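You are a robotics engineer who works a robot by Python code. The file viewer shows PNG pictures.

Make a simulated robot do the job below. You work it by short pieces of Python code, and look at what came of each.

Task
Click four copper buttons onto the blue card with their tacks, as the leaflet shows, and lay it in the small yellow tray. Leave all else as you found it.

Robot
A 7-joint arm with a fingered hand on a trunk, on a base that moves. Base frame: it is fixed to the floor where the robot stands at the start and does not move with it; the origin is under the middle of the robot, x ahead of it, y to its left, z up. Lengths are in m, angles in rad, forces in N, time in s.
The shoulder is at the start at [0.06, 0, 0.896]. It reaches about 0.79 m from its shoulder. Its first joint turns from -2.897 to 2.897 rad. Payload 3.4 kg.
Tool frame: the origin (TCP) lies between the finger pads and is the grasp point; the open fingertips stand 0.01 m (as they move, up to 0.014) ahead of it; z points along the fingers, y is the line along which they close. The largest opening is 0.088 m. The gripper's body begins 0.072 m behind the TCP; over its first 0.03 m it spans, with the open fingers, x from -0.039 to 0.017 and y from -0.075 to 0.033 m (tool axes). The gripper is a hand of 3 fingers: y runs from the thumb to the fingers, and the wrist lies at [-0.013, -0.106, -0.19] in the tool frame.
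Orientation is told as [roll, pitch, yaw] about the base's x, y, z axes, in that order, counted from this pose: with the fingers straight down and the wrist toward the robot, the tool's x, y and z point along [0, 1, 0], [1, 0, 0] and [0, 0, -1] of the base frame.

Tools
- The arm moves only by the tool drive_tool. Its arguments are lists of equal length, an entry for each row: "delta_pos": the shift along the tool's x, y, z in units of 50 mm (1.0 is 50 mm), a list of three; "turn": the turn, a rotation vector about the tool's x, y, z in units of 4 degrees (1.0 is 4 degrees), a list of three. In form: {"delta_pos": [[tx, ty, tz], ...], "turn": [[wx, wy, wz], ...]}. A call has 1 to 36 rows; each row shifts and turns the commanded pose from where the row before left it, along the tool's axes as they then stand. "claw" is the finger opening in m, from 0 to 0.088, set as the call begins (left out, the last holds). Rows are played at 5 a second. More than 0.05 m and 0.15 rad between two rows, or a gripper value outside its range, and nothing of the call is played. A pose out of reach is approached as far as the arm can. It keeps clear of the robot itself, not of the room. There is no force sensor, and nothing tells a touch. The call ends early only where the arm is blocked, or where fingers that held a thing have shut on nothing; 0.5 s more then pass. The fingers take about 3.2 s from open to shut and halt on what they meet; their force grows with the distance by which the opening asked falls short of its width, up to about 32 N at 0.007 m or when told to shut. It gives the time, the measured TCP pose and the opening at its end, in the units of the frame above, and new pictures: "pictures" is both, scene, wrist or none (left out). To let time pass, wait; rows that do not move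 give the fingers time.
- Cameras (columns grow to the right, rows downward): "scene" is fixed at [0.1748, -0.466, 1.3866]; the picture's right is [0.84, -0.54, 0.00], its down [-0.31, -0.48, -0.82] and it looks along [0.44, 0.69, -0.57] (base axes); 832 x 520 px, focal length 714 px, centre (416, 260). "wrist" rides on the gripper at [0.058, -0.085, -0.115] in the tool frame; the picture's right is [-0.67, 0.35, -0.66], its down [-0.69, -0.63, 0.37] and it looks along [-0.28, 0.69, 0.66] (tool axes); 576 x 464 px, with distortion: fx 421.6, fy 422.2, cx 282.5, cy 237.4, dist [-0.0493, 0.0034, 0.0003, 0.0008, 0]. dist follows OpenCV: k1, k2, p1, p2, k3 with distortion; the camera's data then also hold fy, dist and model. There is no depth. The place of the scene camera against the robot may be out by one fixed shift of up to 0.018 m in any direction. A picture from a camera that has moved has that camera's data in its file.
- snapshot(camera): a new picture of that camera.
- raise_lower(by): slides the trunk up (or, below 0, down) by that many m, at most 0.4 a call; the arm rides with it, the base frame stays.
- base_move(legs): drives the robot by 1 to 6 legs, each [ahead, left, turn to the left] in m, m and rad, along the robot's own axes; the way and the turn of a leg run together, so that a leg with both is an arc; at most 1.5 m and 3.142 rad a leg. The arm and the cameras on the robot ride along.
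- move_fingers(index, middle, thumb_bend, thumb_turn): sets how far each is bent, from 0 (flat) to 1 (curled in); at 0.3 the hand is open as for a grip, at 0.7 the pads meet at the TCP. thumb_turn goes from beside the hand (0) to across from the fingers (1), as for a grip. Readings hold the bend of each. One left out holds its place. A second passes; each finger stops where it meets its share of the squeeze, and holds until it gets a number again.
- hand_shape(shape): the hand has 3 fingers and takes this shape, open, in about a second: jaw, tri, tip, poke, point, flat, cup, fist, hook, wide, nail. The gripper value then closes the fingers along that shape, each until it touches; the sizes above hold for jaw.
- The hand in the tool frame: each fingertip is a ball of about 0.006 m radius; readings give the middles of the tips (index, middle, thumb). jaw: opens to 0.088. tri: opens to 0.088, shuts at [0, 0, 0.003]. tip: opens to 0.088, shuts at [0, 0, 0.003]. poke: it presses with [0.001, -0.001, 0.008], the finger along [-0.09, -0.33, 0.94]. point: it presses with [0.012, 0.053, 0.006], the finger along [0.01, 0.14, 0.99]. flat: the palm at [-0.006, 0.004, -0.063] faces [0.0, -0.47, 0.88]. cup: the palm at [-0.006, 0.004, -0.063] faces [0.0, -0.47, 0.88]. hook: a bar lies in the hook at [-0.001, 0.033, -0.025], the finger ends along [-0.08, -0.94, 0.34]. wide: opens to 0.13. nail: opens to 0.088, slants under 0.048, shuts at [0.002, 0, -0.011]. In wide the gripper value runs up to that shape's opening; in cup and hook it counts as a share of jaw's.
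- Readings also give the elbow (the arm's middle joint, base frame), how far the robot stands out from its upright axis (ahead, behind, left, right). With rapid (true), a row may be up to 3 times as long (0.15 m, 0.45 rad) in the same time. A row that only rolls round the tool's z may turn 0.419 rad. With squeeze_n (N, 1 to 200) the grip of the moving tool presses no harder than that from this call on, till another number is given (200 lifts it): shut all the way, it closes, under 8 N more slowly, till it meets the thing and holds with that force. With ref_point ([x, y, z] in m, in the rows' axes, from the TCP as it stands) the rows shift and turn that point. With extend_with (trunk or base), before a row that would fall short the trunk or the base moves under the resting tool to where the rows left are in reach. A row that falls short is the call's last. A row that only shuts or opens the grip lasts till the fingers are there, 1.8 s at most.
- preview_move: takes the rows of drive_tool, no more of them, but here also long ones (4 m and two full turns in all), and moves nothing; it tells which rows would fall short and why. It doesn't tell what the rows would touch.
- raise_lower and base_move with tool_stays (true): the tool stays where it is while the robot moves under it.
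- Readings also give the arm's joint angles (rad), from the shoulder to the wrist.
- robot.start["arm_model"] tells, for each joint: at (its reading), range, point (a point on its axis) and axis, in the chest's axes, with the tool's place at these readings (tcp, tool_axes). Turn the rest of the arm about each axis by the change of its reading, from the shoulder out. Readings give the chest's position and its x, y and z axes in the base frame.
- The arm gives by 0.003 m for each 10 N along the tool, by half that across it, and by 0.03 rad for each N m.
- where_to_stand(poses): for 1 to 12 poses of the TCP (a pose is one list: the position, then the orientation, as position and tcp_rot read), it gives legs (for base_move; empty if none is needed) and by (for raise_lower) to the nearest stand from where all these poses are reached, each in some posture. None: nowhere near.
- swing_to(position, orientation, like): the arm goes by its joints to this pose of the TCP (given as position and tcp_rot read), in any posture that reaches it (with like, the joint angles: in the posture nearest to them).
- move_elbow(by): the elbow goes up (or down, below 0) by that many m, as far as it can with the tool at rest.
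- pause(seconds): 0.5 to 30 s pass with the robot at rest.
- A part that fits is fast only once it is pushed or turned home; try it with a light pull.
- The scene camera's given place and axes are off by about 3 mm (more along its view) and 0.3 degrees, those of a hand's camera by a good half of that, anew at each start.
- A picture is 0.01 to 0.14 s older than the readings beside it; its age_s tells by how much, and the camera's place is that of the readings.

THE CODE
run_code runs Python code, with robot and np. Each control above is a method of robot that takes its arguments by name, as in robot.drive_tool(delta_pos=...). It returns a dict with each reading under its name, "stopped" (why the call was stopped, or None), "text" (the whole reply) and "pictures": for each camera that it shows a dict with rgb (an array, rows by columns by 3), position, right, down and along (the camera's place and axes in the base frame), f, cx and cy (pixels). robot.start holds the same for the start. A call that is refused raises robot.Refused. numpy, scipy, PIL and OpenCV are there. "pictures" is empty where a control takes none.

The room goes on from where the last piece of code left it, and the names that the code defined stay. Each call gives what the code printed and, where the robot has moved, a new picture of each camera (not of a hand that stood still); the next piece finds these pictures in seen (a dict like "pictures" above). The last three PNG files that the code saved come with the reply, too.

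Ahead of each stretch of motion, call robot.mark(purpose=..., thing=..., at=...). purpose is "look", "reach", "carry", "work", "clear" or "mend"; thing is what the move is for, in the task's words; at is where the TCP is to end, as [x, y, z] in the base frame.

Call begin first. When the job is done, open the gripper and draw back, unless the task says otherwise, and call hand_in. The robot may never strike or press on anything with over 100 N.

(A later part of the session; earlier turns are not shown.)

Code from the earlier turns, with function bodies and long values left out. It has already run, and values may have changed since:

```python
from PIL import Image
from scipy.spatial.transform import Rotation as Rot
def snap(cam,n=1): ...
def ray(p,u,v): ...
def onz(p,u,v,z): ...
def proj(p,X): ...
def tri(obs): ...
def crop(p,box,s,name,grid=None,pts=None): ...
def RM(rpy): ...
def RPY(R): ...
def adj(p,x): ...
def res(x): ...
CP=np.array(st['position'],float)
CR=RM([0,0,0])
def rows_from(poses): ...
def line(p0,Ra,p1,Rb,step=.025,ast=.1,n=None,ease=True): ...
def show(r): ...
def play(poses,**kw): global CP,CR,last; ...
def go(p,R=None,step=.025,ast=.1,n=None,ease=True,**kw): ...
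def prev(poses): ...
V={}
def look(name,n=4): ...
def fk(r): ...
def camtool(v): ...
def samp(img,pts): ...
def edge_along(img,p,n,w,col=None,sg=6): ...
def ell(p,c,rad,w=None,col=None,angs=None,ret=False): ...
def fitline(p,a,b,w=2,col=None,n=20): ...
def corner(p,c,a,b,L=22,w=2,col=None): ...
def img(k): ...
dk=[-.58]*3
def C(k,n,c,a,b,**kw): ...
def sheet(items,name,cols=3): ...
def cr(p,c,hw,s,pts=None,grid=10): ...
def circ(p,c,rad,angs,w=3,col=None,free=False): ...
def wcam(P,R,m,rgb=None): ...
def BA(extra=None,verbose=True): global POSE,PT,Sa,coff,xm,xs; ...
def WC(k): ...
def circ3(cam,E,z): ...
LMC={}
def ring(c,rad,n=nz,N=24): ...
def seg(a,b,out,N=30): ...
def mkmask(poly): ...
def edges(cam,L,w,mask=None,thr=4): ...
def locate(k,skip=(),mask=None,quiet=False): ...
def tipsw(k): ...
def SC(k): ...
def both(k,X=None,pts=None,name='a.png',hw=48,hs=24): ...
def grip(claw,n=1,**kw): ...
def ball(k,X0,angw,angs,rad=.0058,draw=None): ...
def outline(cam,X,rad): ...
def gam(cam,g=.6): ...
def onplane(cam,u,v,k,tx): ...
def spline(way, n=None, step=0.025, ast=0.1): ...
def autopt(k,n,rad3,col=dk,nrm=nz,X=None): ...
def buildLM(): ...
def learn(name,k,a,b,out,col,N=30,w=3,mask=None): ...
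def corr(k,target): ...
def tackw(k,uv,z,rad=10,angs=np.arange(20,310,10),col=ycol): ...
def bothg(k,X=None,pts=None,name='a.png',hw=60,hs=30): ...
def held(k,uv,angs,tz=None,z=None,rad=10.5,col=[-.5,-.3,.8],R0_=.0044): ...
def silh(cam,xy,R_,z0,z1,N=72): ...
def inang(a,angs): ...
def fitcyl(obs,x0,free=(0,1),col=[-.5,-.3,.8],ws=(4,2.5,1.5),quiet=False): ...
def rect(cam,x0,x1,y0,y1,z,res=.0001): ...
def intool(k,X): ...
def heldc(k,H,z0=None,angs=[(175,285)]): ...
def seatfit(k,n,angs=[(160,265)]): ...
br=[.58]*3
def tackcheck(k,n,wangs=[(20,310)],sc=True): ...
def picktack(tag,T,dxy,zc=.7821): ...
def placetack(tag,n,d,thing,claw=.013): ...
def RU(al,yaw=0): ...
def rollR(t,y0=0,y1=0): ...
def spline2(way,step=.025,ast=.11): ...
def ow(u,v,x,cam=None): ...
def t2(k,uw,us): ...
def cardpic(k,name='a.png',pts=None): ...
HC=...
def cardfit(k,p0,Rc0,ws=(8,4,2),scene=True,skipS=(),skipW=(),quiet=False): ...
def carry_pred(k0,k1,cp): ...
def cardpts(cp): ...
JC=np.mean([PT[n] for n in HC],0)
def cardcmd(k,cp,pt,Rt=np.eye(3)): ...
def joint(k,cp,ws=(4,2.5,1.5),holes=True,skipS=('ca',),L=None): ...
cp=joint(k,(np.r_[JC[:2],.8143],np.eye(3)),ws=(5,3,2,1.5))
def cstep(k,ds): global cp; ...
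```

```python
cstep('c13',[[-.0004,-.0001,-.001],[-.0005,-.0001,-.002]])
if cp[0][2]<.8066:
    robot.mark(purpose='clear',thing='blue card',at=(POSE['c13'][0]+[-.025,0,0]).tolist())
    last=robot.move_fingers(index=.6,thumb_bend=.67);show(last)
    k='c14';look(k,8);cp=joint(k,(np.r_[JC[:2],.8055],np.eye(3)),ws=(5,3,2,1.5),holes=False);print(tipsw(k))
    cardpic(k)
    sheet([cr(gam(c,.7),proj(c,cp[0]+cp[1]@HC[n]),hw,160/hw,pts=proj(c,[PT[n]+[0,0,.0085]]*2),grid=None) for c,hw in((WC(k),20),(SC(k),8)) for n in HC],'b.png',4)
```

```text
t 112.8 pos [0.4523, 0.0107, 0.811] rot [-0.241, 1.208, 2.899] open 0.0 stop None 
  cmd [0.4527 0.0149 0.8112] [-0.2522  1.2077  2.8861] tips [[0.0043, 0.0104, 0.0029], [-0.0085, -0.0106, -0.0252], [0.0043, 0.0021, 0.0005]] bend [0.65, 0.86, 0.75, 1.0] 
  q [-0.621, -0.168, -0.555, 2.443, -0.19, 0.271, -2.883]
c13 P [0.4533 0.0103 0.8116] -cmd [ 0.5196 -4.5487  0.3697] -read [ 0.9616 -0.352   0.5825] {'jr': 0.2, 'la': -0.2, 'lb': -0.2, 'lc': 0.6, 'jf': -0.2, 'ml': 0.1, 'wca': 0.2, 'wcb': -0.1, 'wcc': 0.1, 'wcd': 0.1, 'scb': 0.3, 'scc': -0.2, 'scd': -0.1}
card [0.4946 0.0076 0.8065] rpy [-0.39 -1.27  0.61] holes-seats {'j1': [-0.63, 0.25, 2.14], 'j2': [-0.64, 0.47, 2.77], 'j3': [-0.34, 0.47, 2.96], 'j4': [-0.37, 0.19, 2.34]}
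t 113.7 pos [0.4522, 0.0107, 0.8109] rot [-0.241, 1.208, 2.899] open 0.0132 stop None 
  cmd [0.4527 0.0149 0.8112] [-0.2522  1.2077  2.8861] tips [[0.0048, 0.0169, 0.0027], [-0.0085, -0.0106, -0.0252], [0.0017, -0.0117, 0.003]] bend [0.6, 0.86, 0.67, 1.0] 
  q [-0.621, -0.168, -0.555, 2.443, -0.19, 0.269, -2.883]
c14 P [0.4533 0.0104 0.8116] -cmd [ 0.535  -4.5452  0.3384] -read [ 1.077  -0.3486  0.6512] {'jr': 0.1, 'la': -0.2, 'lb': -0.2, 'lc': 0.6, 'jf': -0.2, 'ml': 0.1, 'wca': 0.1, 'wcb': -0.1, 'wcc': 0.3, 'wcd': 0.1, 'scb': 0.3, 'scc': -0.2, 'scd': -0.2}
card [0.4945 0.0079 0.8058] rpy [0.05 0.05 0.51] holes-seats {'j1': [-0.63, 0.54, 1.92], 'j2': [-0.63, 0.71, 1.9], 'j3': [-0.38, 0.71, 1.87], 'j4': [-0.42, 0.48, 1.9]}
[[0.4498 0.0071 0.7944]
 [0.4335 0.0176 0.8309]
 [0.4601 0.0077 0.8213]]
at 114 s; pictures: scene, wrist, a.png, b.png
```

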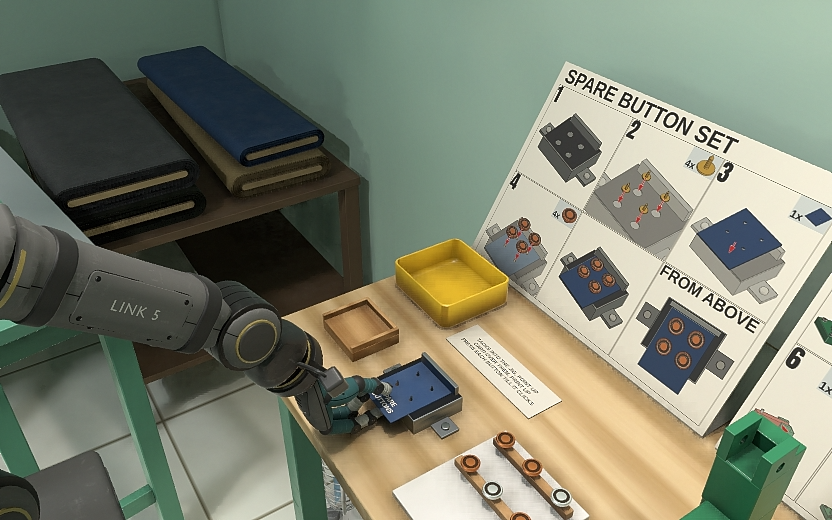

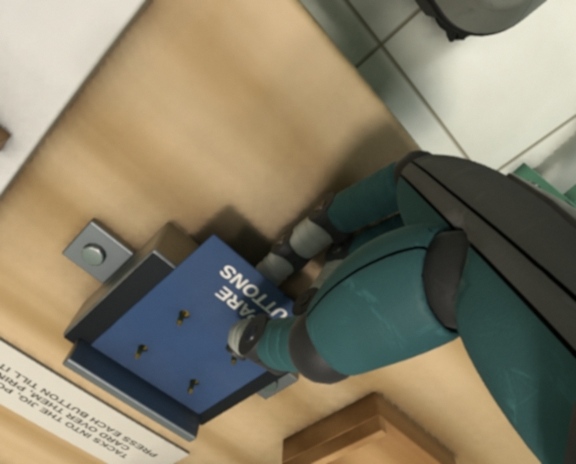

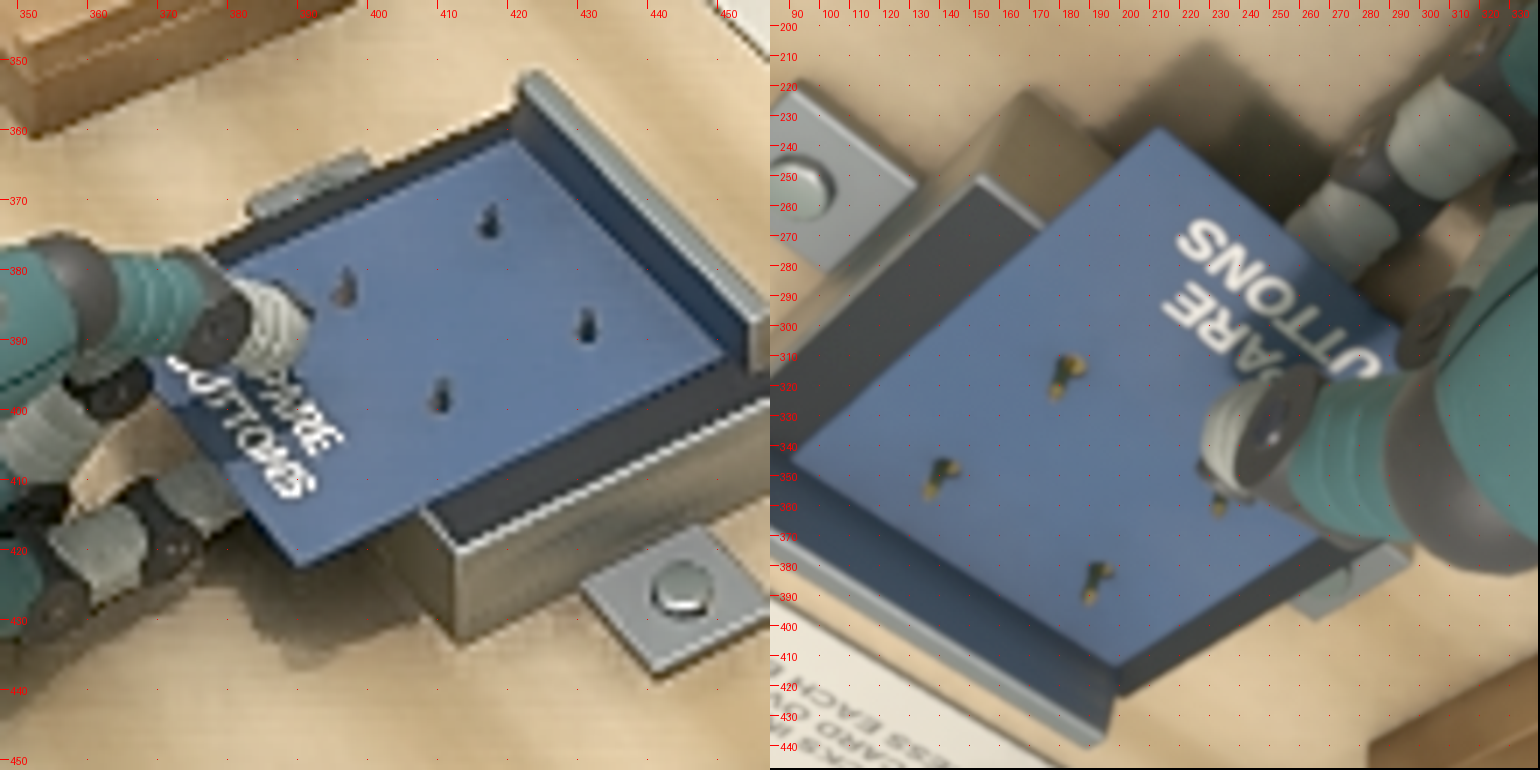

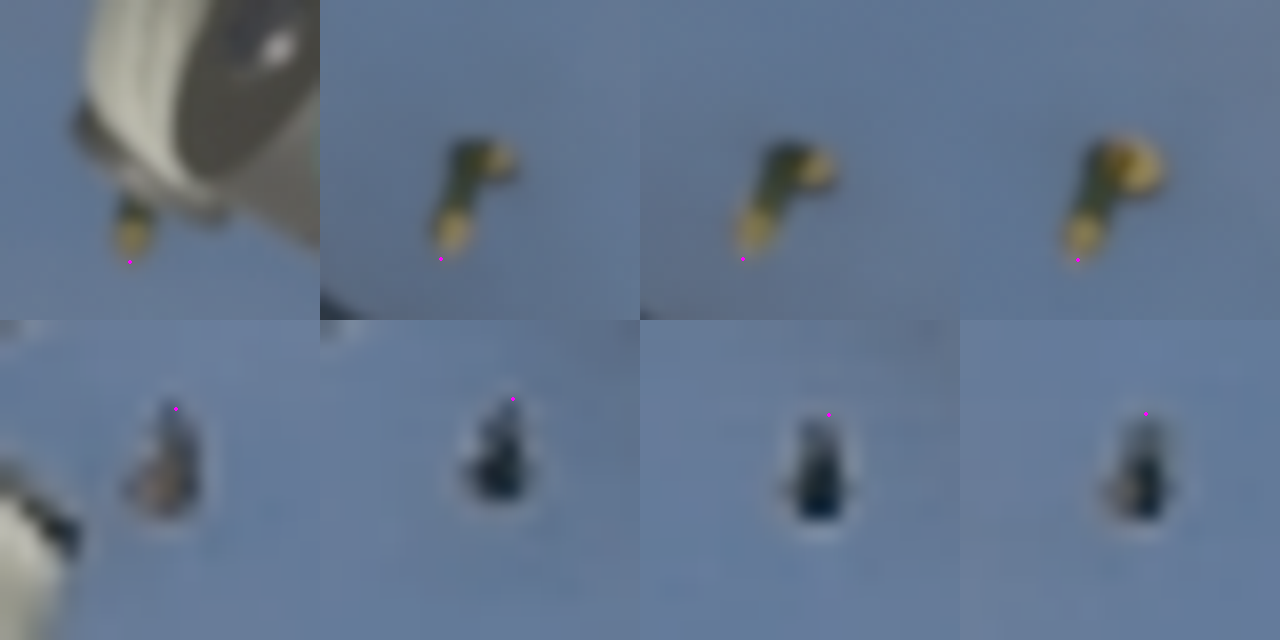

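```python
def blob(cam,uv,r=4):
    u,v=np.round(uv).astype(int);a=cam['rgb'][v-r:v+r+1,u-r:u+r+1].astype(float);w=np.clip(a[...,0]-a[...,0].max()*.75,0,None)
    Y,X=np.mgrid[v-r:v+r+1,u-r:u+r+1];return np.array([(w*X).sum(),(w*Y).sum()])/w.sum()
TK={}
for n in HC:
    c=WC('c14');uv=blob(c,proj(c,PT[n]+[0,0,.0068]));TK[n]=onz(c,*uv,PT[n][2]+.0069);print(n,(TK[n]-PT[n])*1e3)
obs=[(WC(k),(0,360)) for k in('t1e','t2a','t2c','jig0')]
print('inner');xi=fitcyl(obs,[*PT['b1'][:2],.0049,.8087,0],free=(0,1,2,3),col=dk,ws=(2.5,1.5))
print('dark ring');xd=fitcyl(obs,[*PT['b1'][:2],.0077,.8087,0],free=(0,1,2,3),col=br,ws=(2.5,1.5))
print('rim');xr=fitcyl([(WC(k),[(60,130),(200,320)]) for k in('t1e','t2a','t2c')]+[(WC('jig0'),[(240,400)]),(WC('t3c'),[(200,320),(40,100)])],[*PT['b1'][:2],.01,.805,.003],free=range(5),col=[0,.4,.9],ws=(3,2))
sheet([cr(WC('t4c'),(285,168),40,9),cr(WC('t3c'),(260,138),40,9),cr(WC('t4c'),(228,30),40,9),cr(WC('t1m'),(445,440),40,9)],'a.png',2)
```

```text
j1 [0.585  0.2469 6.9   ]
j2 [-0.3099  0.3001  6.9   ]
j3 [-0.0133 -0.0779  6.9   ]
j4 [0.3721 0.0204 6.9   ]
inner
cyl [ 483.5  -112.02    4.89  809.02    0.  ] med 0.09 288
dark ring
cyl [ 483.46 -111.75    7.86  809.4     0.  ] med 0.15 288
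rim
cyl [ 483.58 -112.16    9.88  807.38    0.5 ] med 0.18 182
at 114 s; pictures: a.png
```

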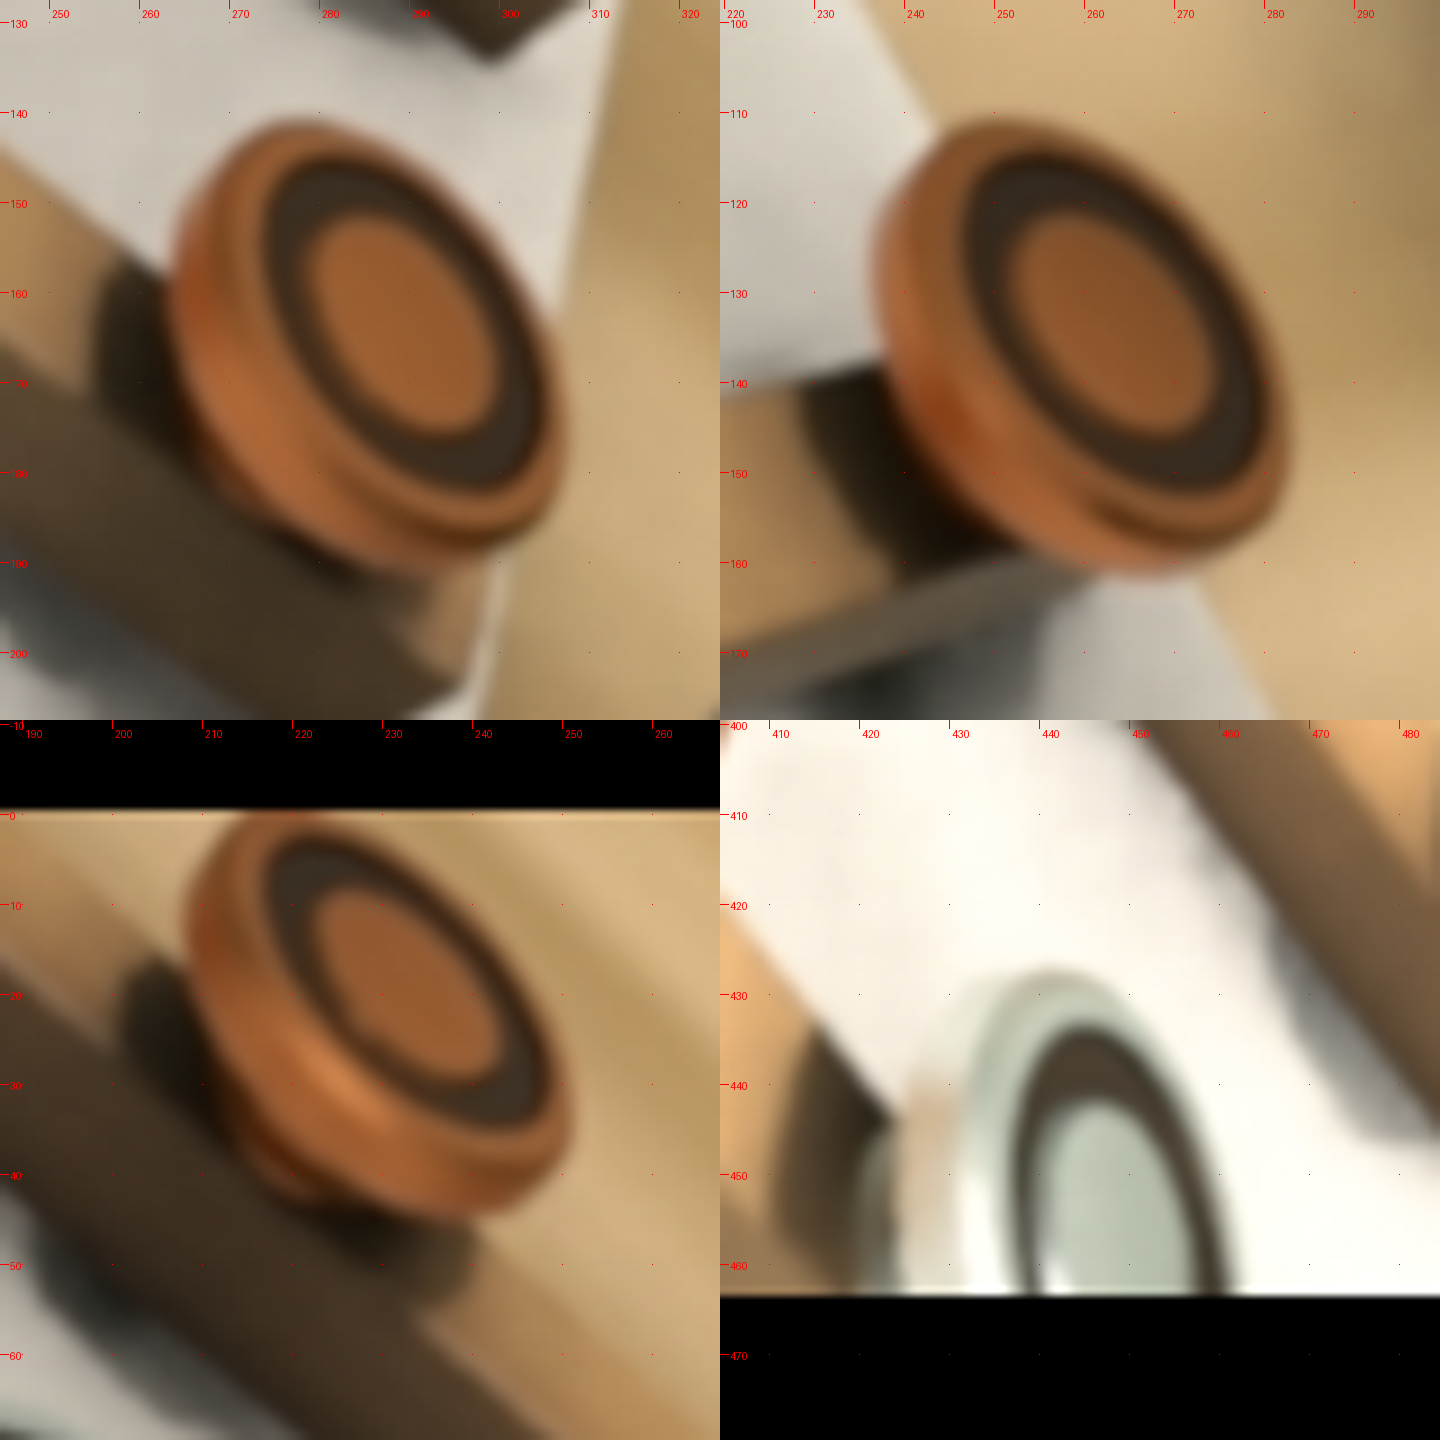

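```python
cu=[-.7,.2,.7]
obs=[(WC(k),(0,360)) for k in('t4c','t3c','t4a','t3a','t2c','t1a','t1c')]
xi=fitcyl(obs,[*PT['b4'][:2],.0049,.8087,0],free=(0,1,2,3),col=dk,ws=(2.5,1.5))
xd=fitcyl(obs,[*PT['b4'][:2],.0078,.8087,0],free=(0,1,2,3),col=br,ws=(2.5,1.5))
xr=fitcyl(obs,[*xi[:2],.01,.805,.003],free=(2,3,4),col=cu,ws=(4,3,2))
c=WC('t4c');X=np.r_[xi[:2],0]
sheet([cr(WC(k),proj(WC(k),PT['b4']),40,9,pts=proj(WC(k),np.r_[ring(X+[0,0,xr[3]],xr[2])[0],ring(X+[0,0,xr[3]+xr[4]],xr[2])[0],ring(X+[0,0,.799],.0045)[0]])) for k in('t4c','t3c')],'a.png')
RB=RM([0,0,-np.pi/2])
Ra=CR.copy();pa=CP+[-.022,0,0];pb=CP+[-.026,0,.035];pe=np.array([.485,-.107,.845])
Mfix=Rot.from_matrix(Ra@rollR(1).T).as_rotvec()
def unroll(t): return Rot.from_rotvec(Mfix*(1-t)).as_matrix()@rollR(1-t,-np.pi/2,0)
way=[(pa,Ra,2),(pb,unroll(.03),2)]
for t in np.linspace(0,1,9)[1:]:
    p=pb+(pe-pb)*t;p[2]+=.012*np.sin(np.pi*t);way.append((p,unroll(t)))
ps=spline2(way,ast=.128);print(len(ps));prev(ps[::2]+[ps[-1]])
```

```text
cyl [ 482.03 -191.52    4.98  808.84    0.  ] med 0.18 504
cyl [ 482.   -191.5     8.03  809.18    0.  ] med 0.19 504
cyl [ 482.03 -191.52    9.32  804.96    4.05] med 0.32 503
39
every row is in reach
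fingertips at the last pose, as now bent (base frame): [[0.489, -0.128, 0.842], [0.476, -0.1, 0.87], [0.485, -0.1, 0.842]]
at 114 s; pictures: scene, wrist, a.png
```

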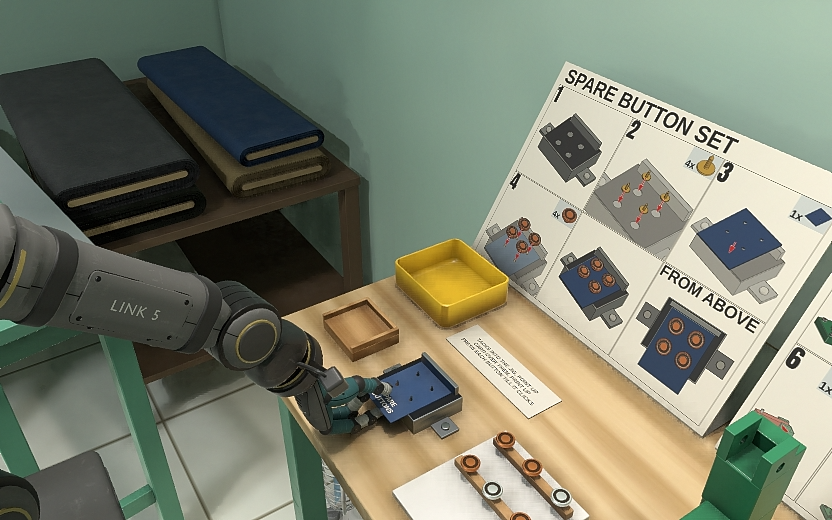

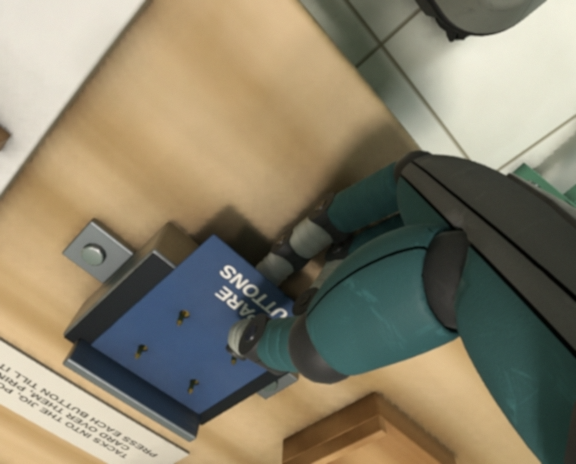

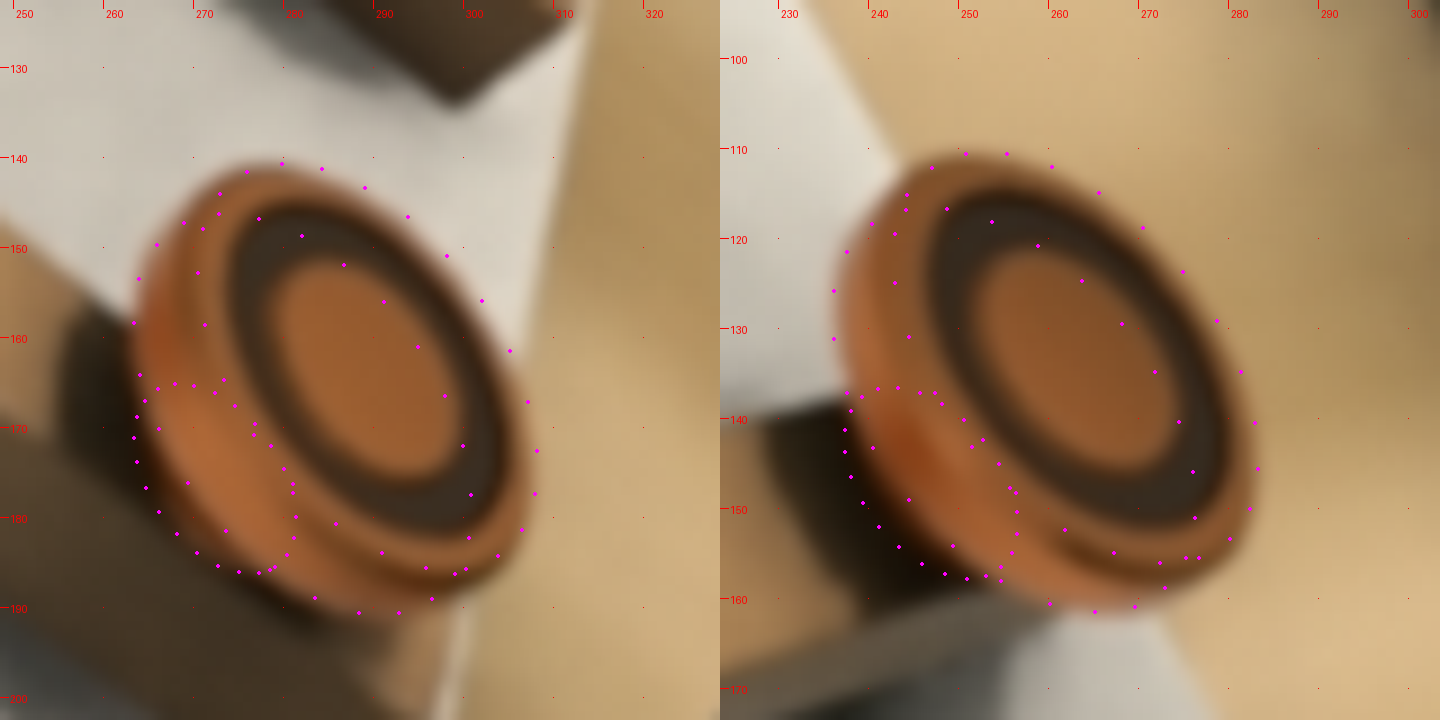

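```python
robot.mark(purpose='clear',thing='blue card',at=pb.tolist())
r=play(spline([(pa,Ra,3),(pb,unroll(.03),2)]))
robot.mark(purpose='reach',thing='first copper button',at=[.4836,-.111,.810])
ps=spline2(way[2:],ast=.128);print(len(ps))
r=play(ps)
last=robot.hand_shape(shape='tri')
GB=np.array([0,.0012,.003]);ZB=.807
OFF=np.array([-.001,-.003,.0005])
B=np.r_[PT['b1'][:2],ZB]
r=go(B-RB@GB-OFF+[0,0,.010],n=9,claw=.028,squeeze_n=200)
for n in('tf','jr','jf','jf2','jl'): LMC.pop(n,None)
HM4=mkmask([(576,195),(520,168),(500,165),(415,145),(380,160),(315,195),(275,228),(238,265),(245,295),(300,300),(300,325),(222,335),(205,385),(270,412),(330,418),(356,398),(460,347),(545,464),(576,464)])
k='b1a';look(k);locate(k,mask=HM4);print(intool(k,B),tipsw(k))
bothg(k,X=B,pts=tipsw(k),hw=80,hs=36)
```

```text
t 115.4 pos [0.425, 0.0123, 0.8461] rot [-0.387, 1.179, 2.637] open 0.0124 stop None 
  cmd [0.4267 0.0149 0.8462] [-0.3967  1.1728  2.6327] tips [[0.0048, 0.0169, 0.0027], [-0.0085, -0.0106, -0.0252], [0.0017, -0.0117, 0.003]] bend [0.6, 0.86, 0.67, 1.0] 
  q [-0.541, -0.363, -0.408, 2.477, -0.37, 0.445, -2.552]
35
t 122.9 pos [0.4828, -0.1104, 0.8444] rot [0.004, 0.002, -1.569] open 0.0124 stop None 
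  cmd [ 0.485 -0.107  0.845] [ 0.      0.     -1.5708] tips [[0.0048, 0.0169, 0.0027], [-0.0085, -0.0106, -0.0252], [0.0017, -0.0117, 0.003]] bend [0.6, 0.86, 0.67, 1.0] 
  q [-0.173, 0.325, -0.22, 1.679, -0.625, 1.194, 1.785]
t 126.2 pos [0.4823, -0.1124, 0.8194] rot [0.004, 0.002, -1.569] open 0.0275 stop None 
  cmd [ 0.4846 -0.1081  0.8195] [ 0.      0.     -1.5708] tips [[0.0071, 0.0203, 0.0031], [-0.0072, 0.0209, 0.0034], [0.0011, -0.0196, 0.0019]] bend [0.57, 0.58, 0.57, 1.0] 
  q [-0.173, 0.354, -0.225, 1.726, -0.637, 1.129, 1.829]
b1a P [ 0.4829 -0.1126  0.8198] rpy [-0.0002 -0.0014 -1.5708] -cmd [-1.6669 -4.5523  0.2543] -read [ 0.5933 -0.2123  0.3543] sd [0.05 0.06 0.11] n 180 med 0.16288384608272477 ['b1', 'b2', 'b3', 'b4', 'mfar', 'mleft', 'mnear', 'mright', 's2']
[ 0.6694 -0.3697 12.7537] [[ 0.49   -0.1329  0.8167]
 [ 0.4757 -0.1335  0.8164]
 [ 0.484  -0.093   0.8178]]
at 126 s; pictures: scene, wrist, a.png
```

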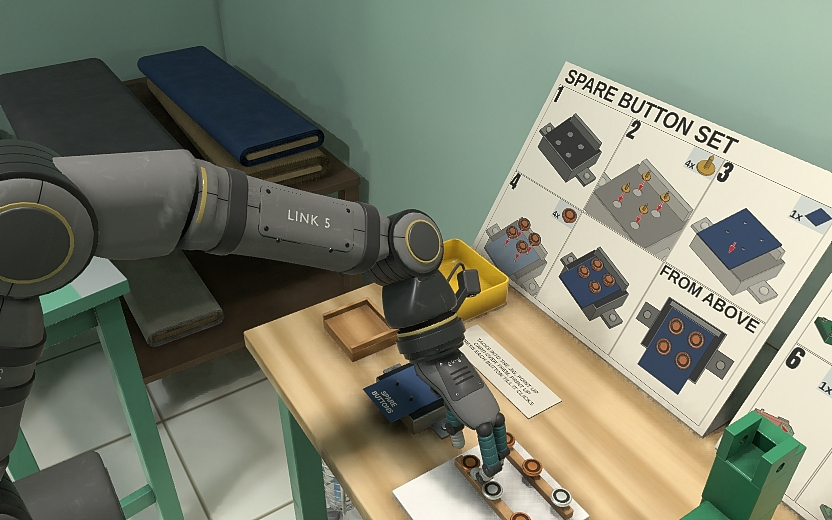

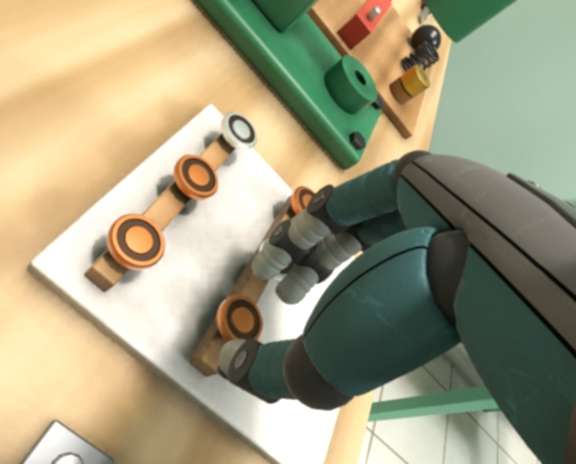

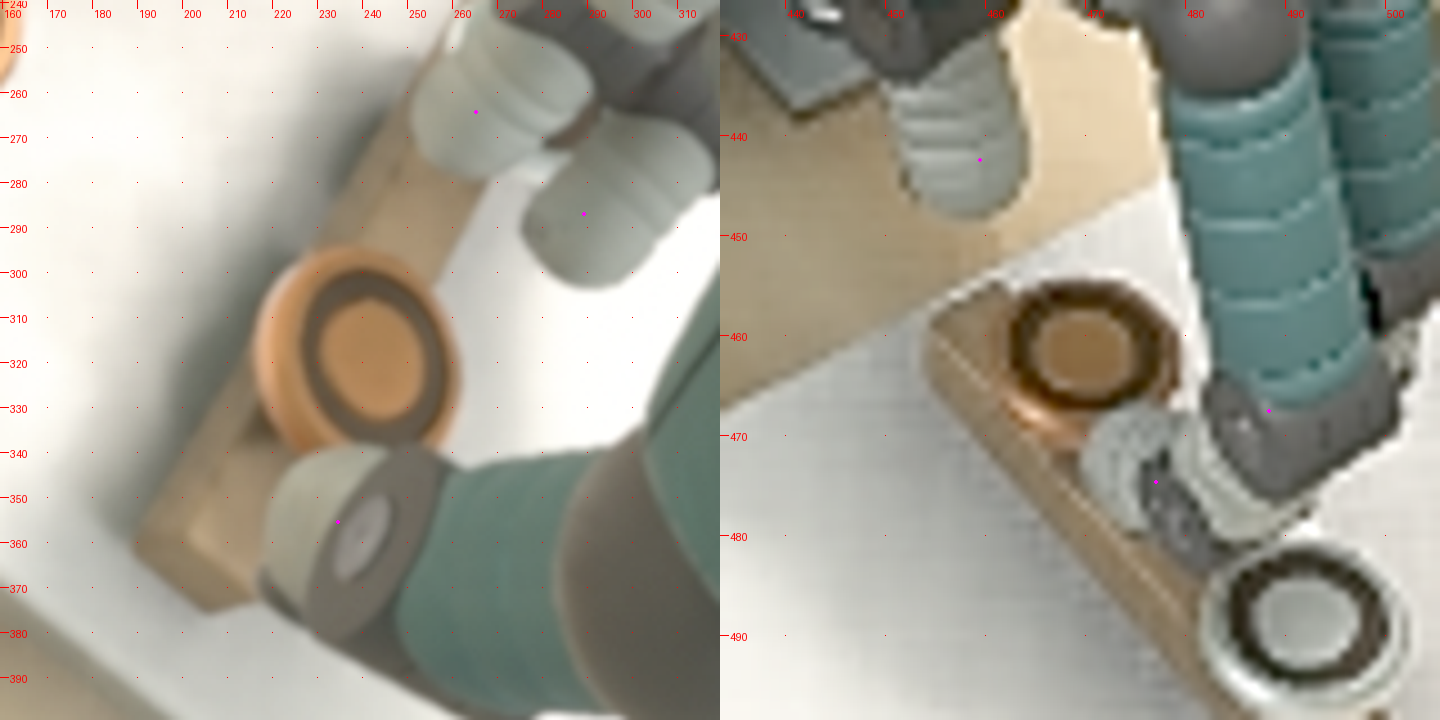

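```python
import inspect
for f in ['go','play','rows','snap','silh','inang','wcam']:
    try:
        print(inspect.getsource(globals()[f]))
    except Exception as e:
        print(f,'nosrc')
print(list(V.keys()), list(LMC.keys()))
Image.fromarray(V['b1a']['w']['rgb']).resize((1152,928),Image.BICUBIC).save('w.png')
Image.fromarray(V['b1a']['s']['rgb']).resize((1664,1040),Image.BICUBIC).save('s.png')
print(B, GB, TK)
```

```text
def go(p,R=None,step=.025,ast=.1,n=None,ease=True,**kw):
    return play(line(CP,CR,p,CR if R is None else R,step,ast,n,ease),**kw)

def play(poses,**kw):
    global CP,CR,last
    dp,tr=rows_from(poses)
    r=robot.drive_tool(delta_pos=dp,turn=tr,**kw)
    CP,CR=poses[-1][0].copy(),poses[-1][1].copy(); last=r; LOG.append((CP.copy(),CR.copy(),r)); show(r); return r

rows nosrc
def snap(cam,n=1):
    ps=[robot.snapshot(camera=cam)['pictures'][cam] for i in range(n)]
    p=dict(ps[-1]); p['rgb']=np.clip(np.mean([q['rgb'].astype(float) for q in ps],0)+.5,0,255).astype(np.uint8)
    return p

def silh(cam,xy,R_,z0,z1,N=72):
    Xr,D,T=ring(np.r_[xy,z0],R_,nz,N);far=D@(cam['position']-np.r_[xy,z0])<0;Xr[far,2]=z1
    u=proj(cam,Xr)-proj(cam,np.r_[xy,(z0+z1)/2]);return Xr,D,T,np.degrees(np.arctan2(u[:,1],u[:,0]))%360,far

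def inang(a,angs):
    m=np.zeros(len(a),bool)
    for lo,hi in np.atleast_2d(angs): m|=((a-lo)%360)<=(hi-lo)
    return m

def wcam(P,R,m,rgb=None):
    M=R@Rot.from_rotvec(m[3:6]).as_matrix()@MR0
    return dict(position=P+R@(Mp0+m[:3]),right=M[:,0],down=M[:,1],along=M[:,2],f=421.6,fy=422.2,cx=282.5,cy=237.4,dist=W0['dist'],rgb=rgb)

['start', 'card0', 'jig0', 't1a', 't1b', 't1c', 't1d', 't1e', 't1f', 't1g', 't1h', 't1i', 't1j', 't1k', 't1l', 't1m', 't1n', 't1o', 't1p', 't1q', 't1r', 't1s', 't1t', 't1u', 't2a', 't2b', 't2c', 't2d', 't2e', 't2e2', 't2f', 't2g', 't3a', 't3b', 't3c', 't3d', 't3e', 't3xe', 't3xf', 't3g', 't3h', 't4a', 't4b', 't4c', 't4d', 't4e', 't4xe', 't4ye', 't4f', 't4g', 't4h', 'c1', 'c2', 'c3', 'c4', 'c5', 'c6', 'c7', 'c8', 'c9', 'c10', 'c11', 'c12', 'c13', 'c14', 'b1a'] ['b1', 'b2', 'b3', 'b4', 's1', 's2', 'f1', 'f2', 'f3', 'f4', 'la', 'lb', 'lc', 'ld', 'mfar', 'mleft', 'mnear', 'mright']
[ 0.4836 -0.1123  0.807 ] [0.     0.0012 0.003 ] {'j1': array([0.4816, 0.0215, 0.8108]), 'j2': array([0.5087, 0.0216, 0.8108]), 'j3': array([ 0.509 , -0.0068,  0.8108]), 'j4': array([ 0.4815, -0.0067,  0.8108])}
at 126 s; pictures: w.png, s.png
```

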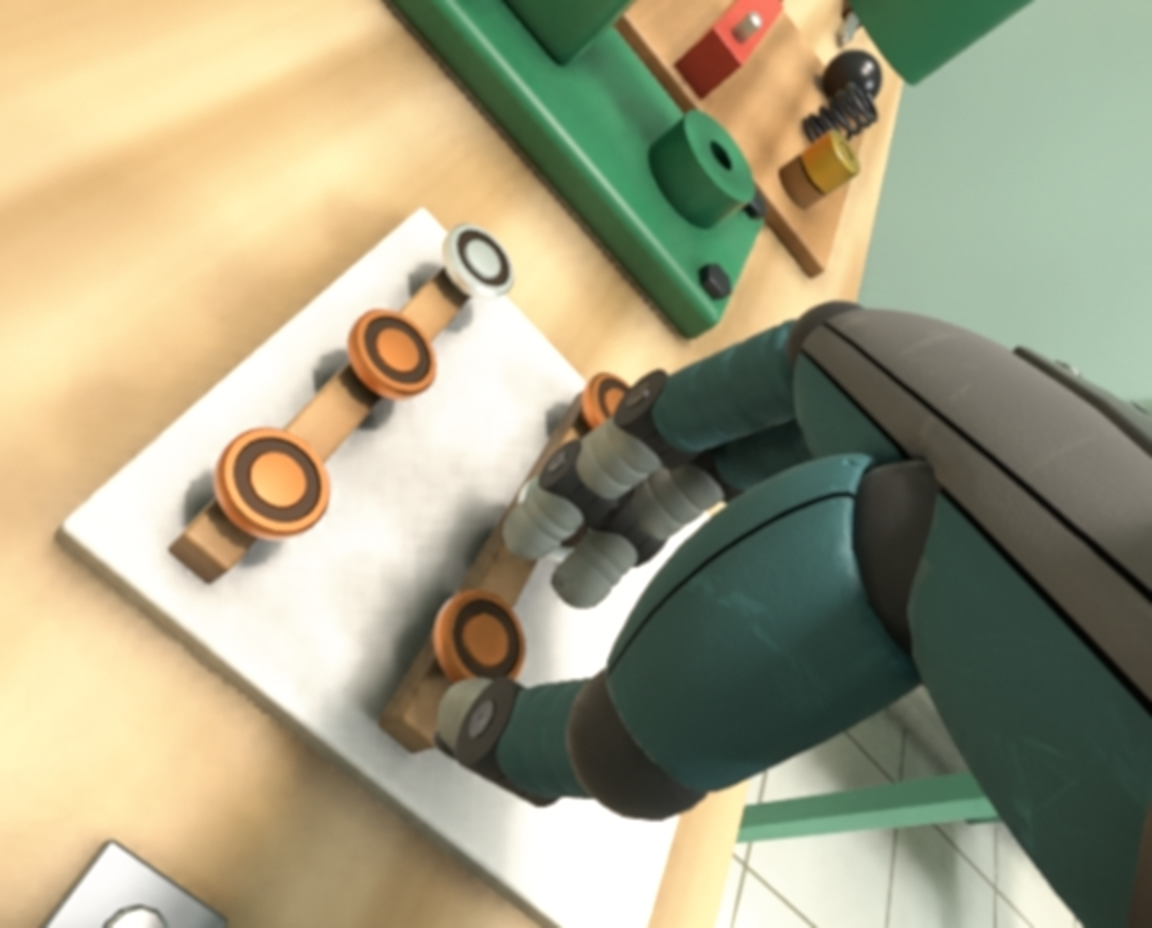

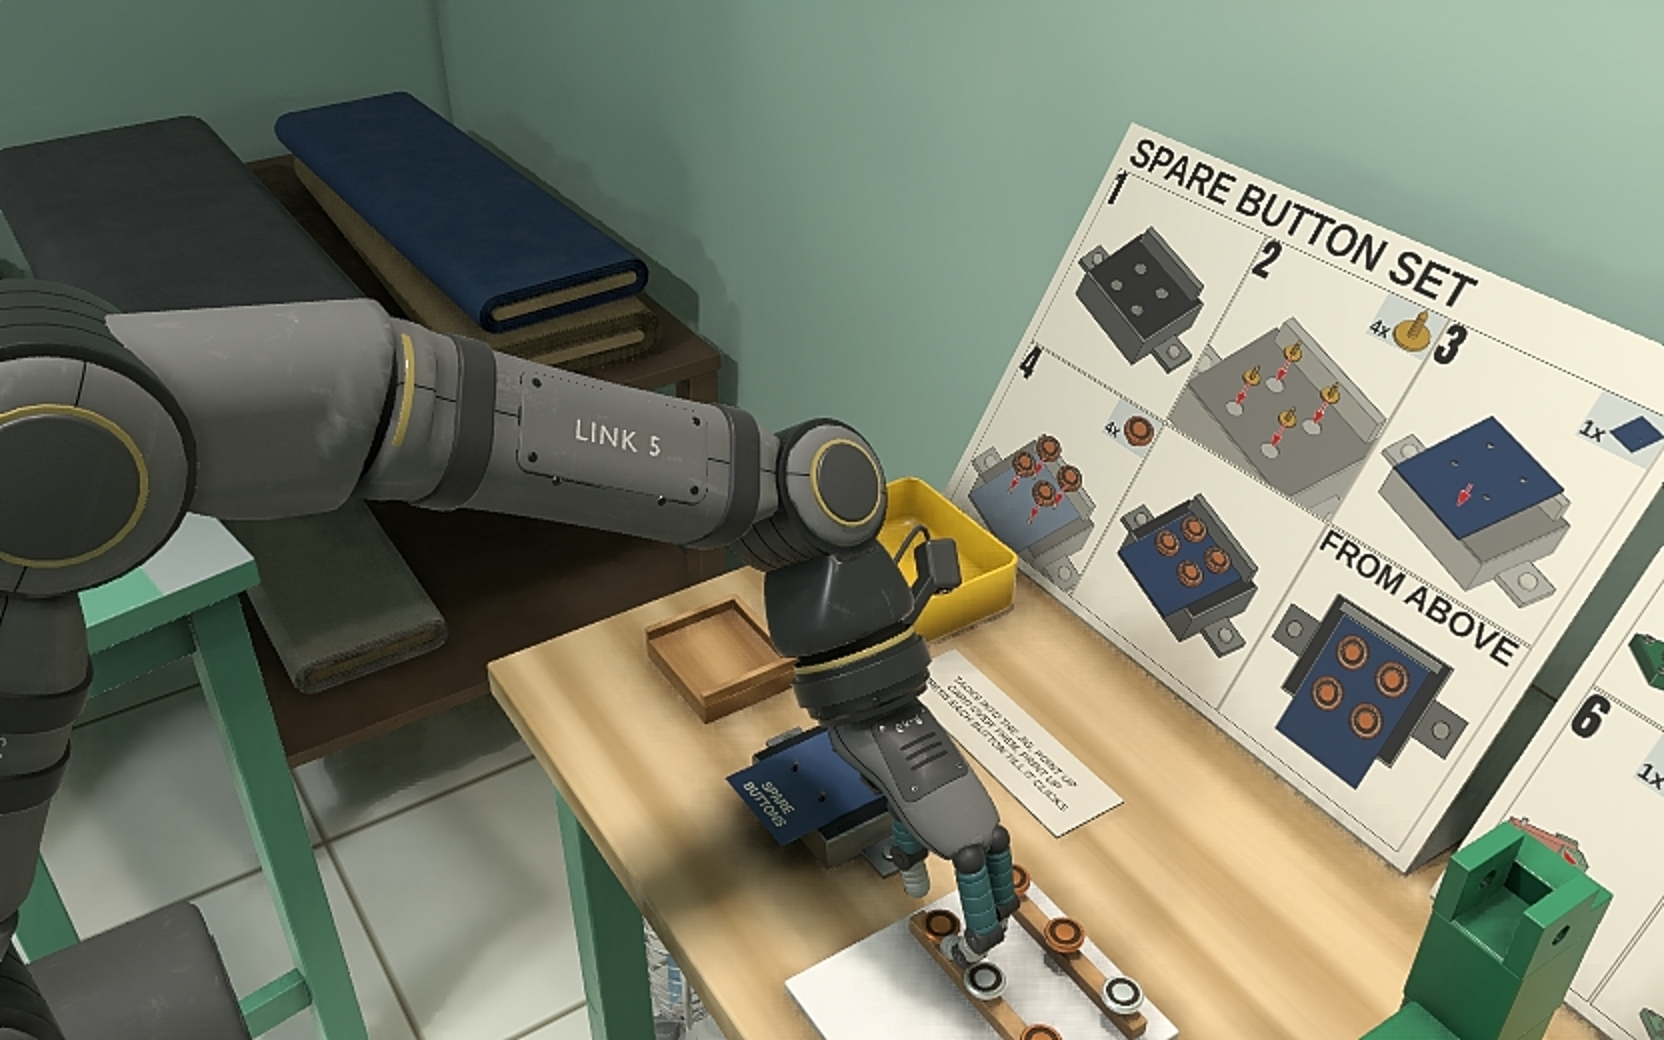

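```python
tgt=B-RB@GB
robot.mark(purpose='reach',thing='first copper button',at=tgt.tolist())
go(corr('b1a',tgt),n=3)
look('b1b');locate('b1b',skip=['b1'],mask=HM4);print(intool('b1b',B),tipsw('b1b'))
bothg('b1b',X=B,hw=70,hs=30)
```

```text
t 127.4 pos [0.4834, -0.1099, 0.8077] rot [0.004, 0.001, -1.569] open 0.0274 stop None 
  cmd [ 0.4852 -0.1065  0.8097] [ 0.      0.     -1.5708] tips [[0.0071, 0.0203, 0.0031], [-0.0077, 0.0192, 0.003], [0.0011, -0.0196, 0.0019]] bend [0.57, 0.58, 0.57, 1.0] 
  q [-0.178, 0.379, -0.223, 1.731, -0.641, 1.108, 1.854]
b1b P [ 0.4844 -0.1101  0.8083] rpy [-0.001  -0.0032 -1.5712] -cmd [-0.8583 -3.6104 -1.4135] -read [ 0.9689 -0.218   0.6322] sd [0.04 0.08 0.11] n 154 med 0.14104860037681383 ['b2', 'b3', 'b4', 'mfar', 'mleft', 'mnear', 'mright', 's2']
[-0.8066  2.1379  1.3399] [[ 0.4915 -0.1304  0.8053]
 [ 0.4767 -0.1293  0.8054]
 [ 0.4855 -0.0905  0.8064]]
at 127 s; pictures: scene, wrist, a.png
```

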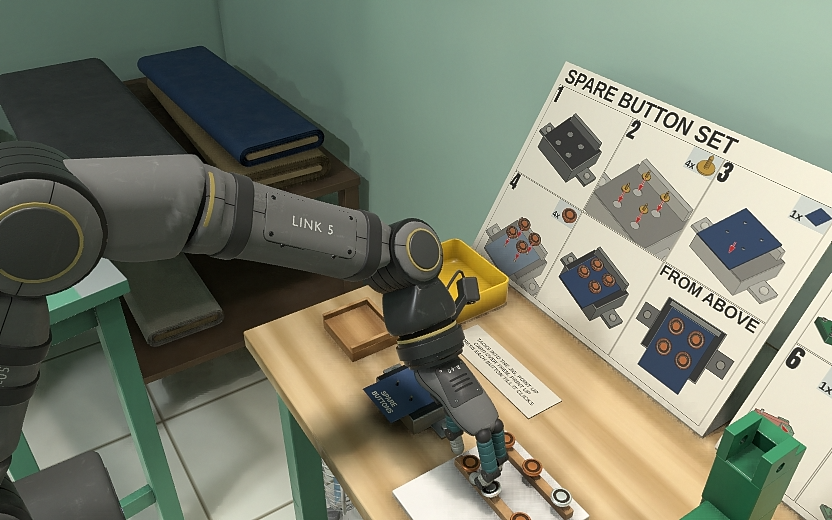

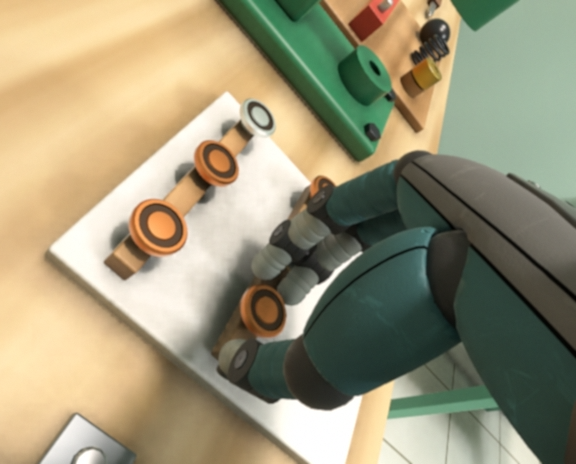

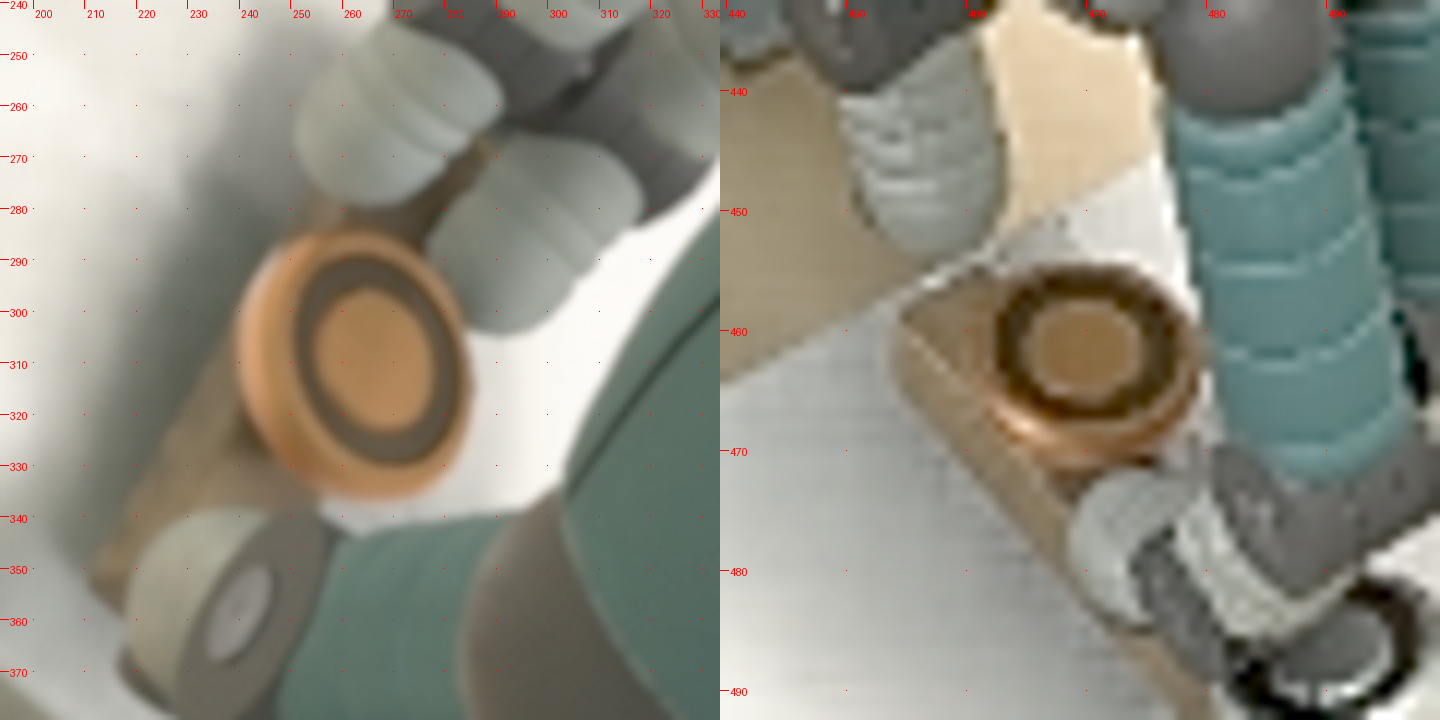

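```python
go(CP+np.array([-.0006,-.0006,.0016]),n=2,claw=.022)
look('b1c');locate('b1c',skip=['b1'],mask=HM4);print(intool('b1c',B),tipsw('b1c'))
bothg('b1c',X=B,hw=70,hs=40)
```

```text
t 128.7 pos [0.4834, -0.1121, 0.8095] rot [0.004, 0.002, -1.569] open 0.0194 stop None 
  cmd [ 0.4846 -0.1071  0.8113] [ 0.      0.     -1.5708] tips [[0.0067, 0.015, 0.0033], [-0.0076, 0.0151, 0.0035], [0.0014, -0.0125, 0.0019]] bend [0.62, 0.62, 0.61, 1.0] 
  q [-0.175, 0.374, -0.225, 1.731, -0.639, 1.11, 1.845]
b1c P [ 0.484  -0.1119  0.8106] rpy [-0.001  -0.0031 -1.5706] -cmd [-0.6458 -4.7843 -0.7343] -read [0.5814 0.2081 1.1113] sd [0.04 0.07 0.11] n 158 med 0.15204860442896437 ['b2', 'b3', 'b4', 'mfar', 'mleft', 'mnear', 'mright', 's2']
[-0.4177  0.3566  3.6129] [[ 0.4907 -0.1269  0.8074]
 [ 0.4764 -0.127   0.8072]
 [ 0.4854 -0.0994  0.8087]]
at 129 s; pictures: scene, wrist, a.png
```

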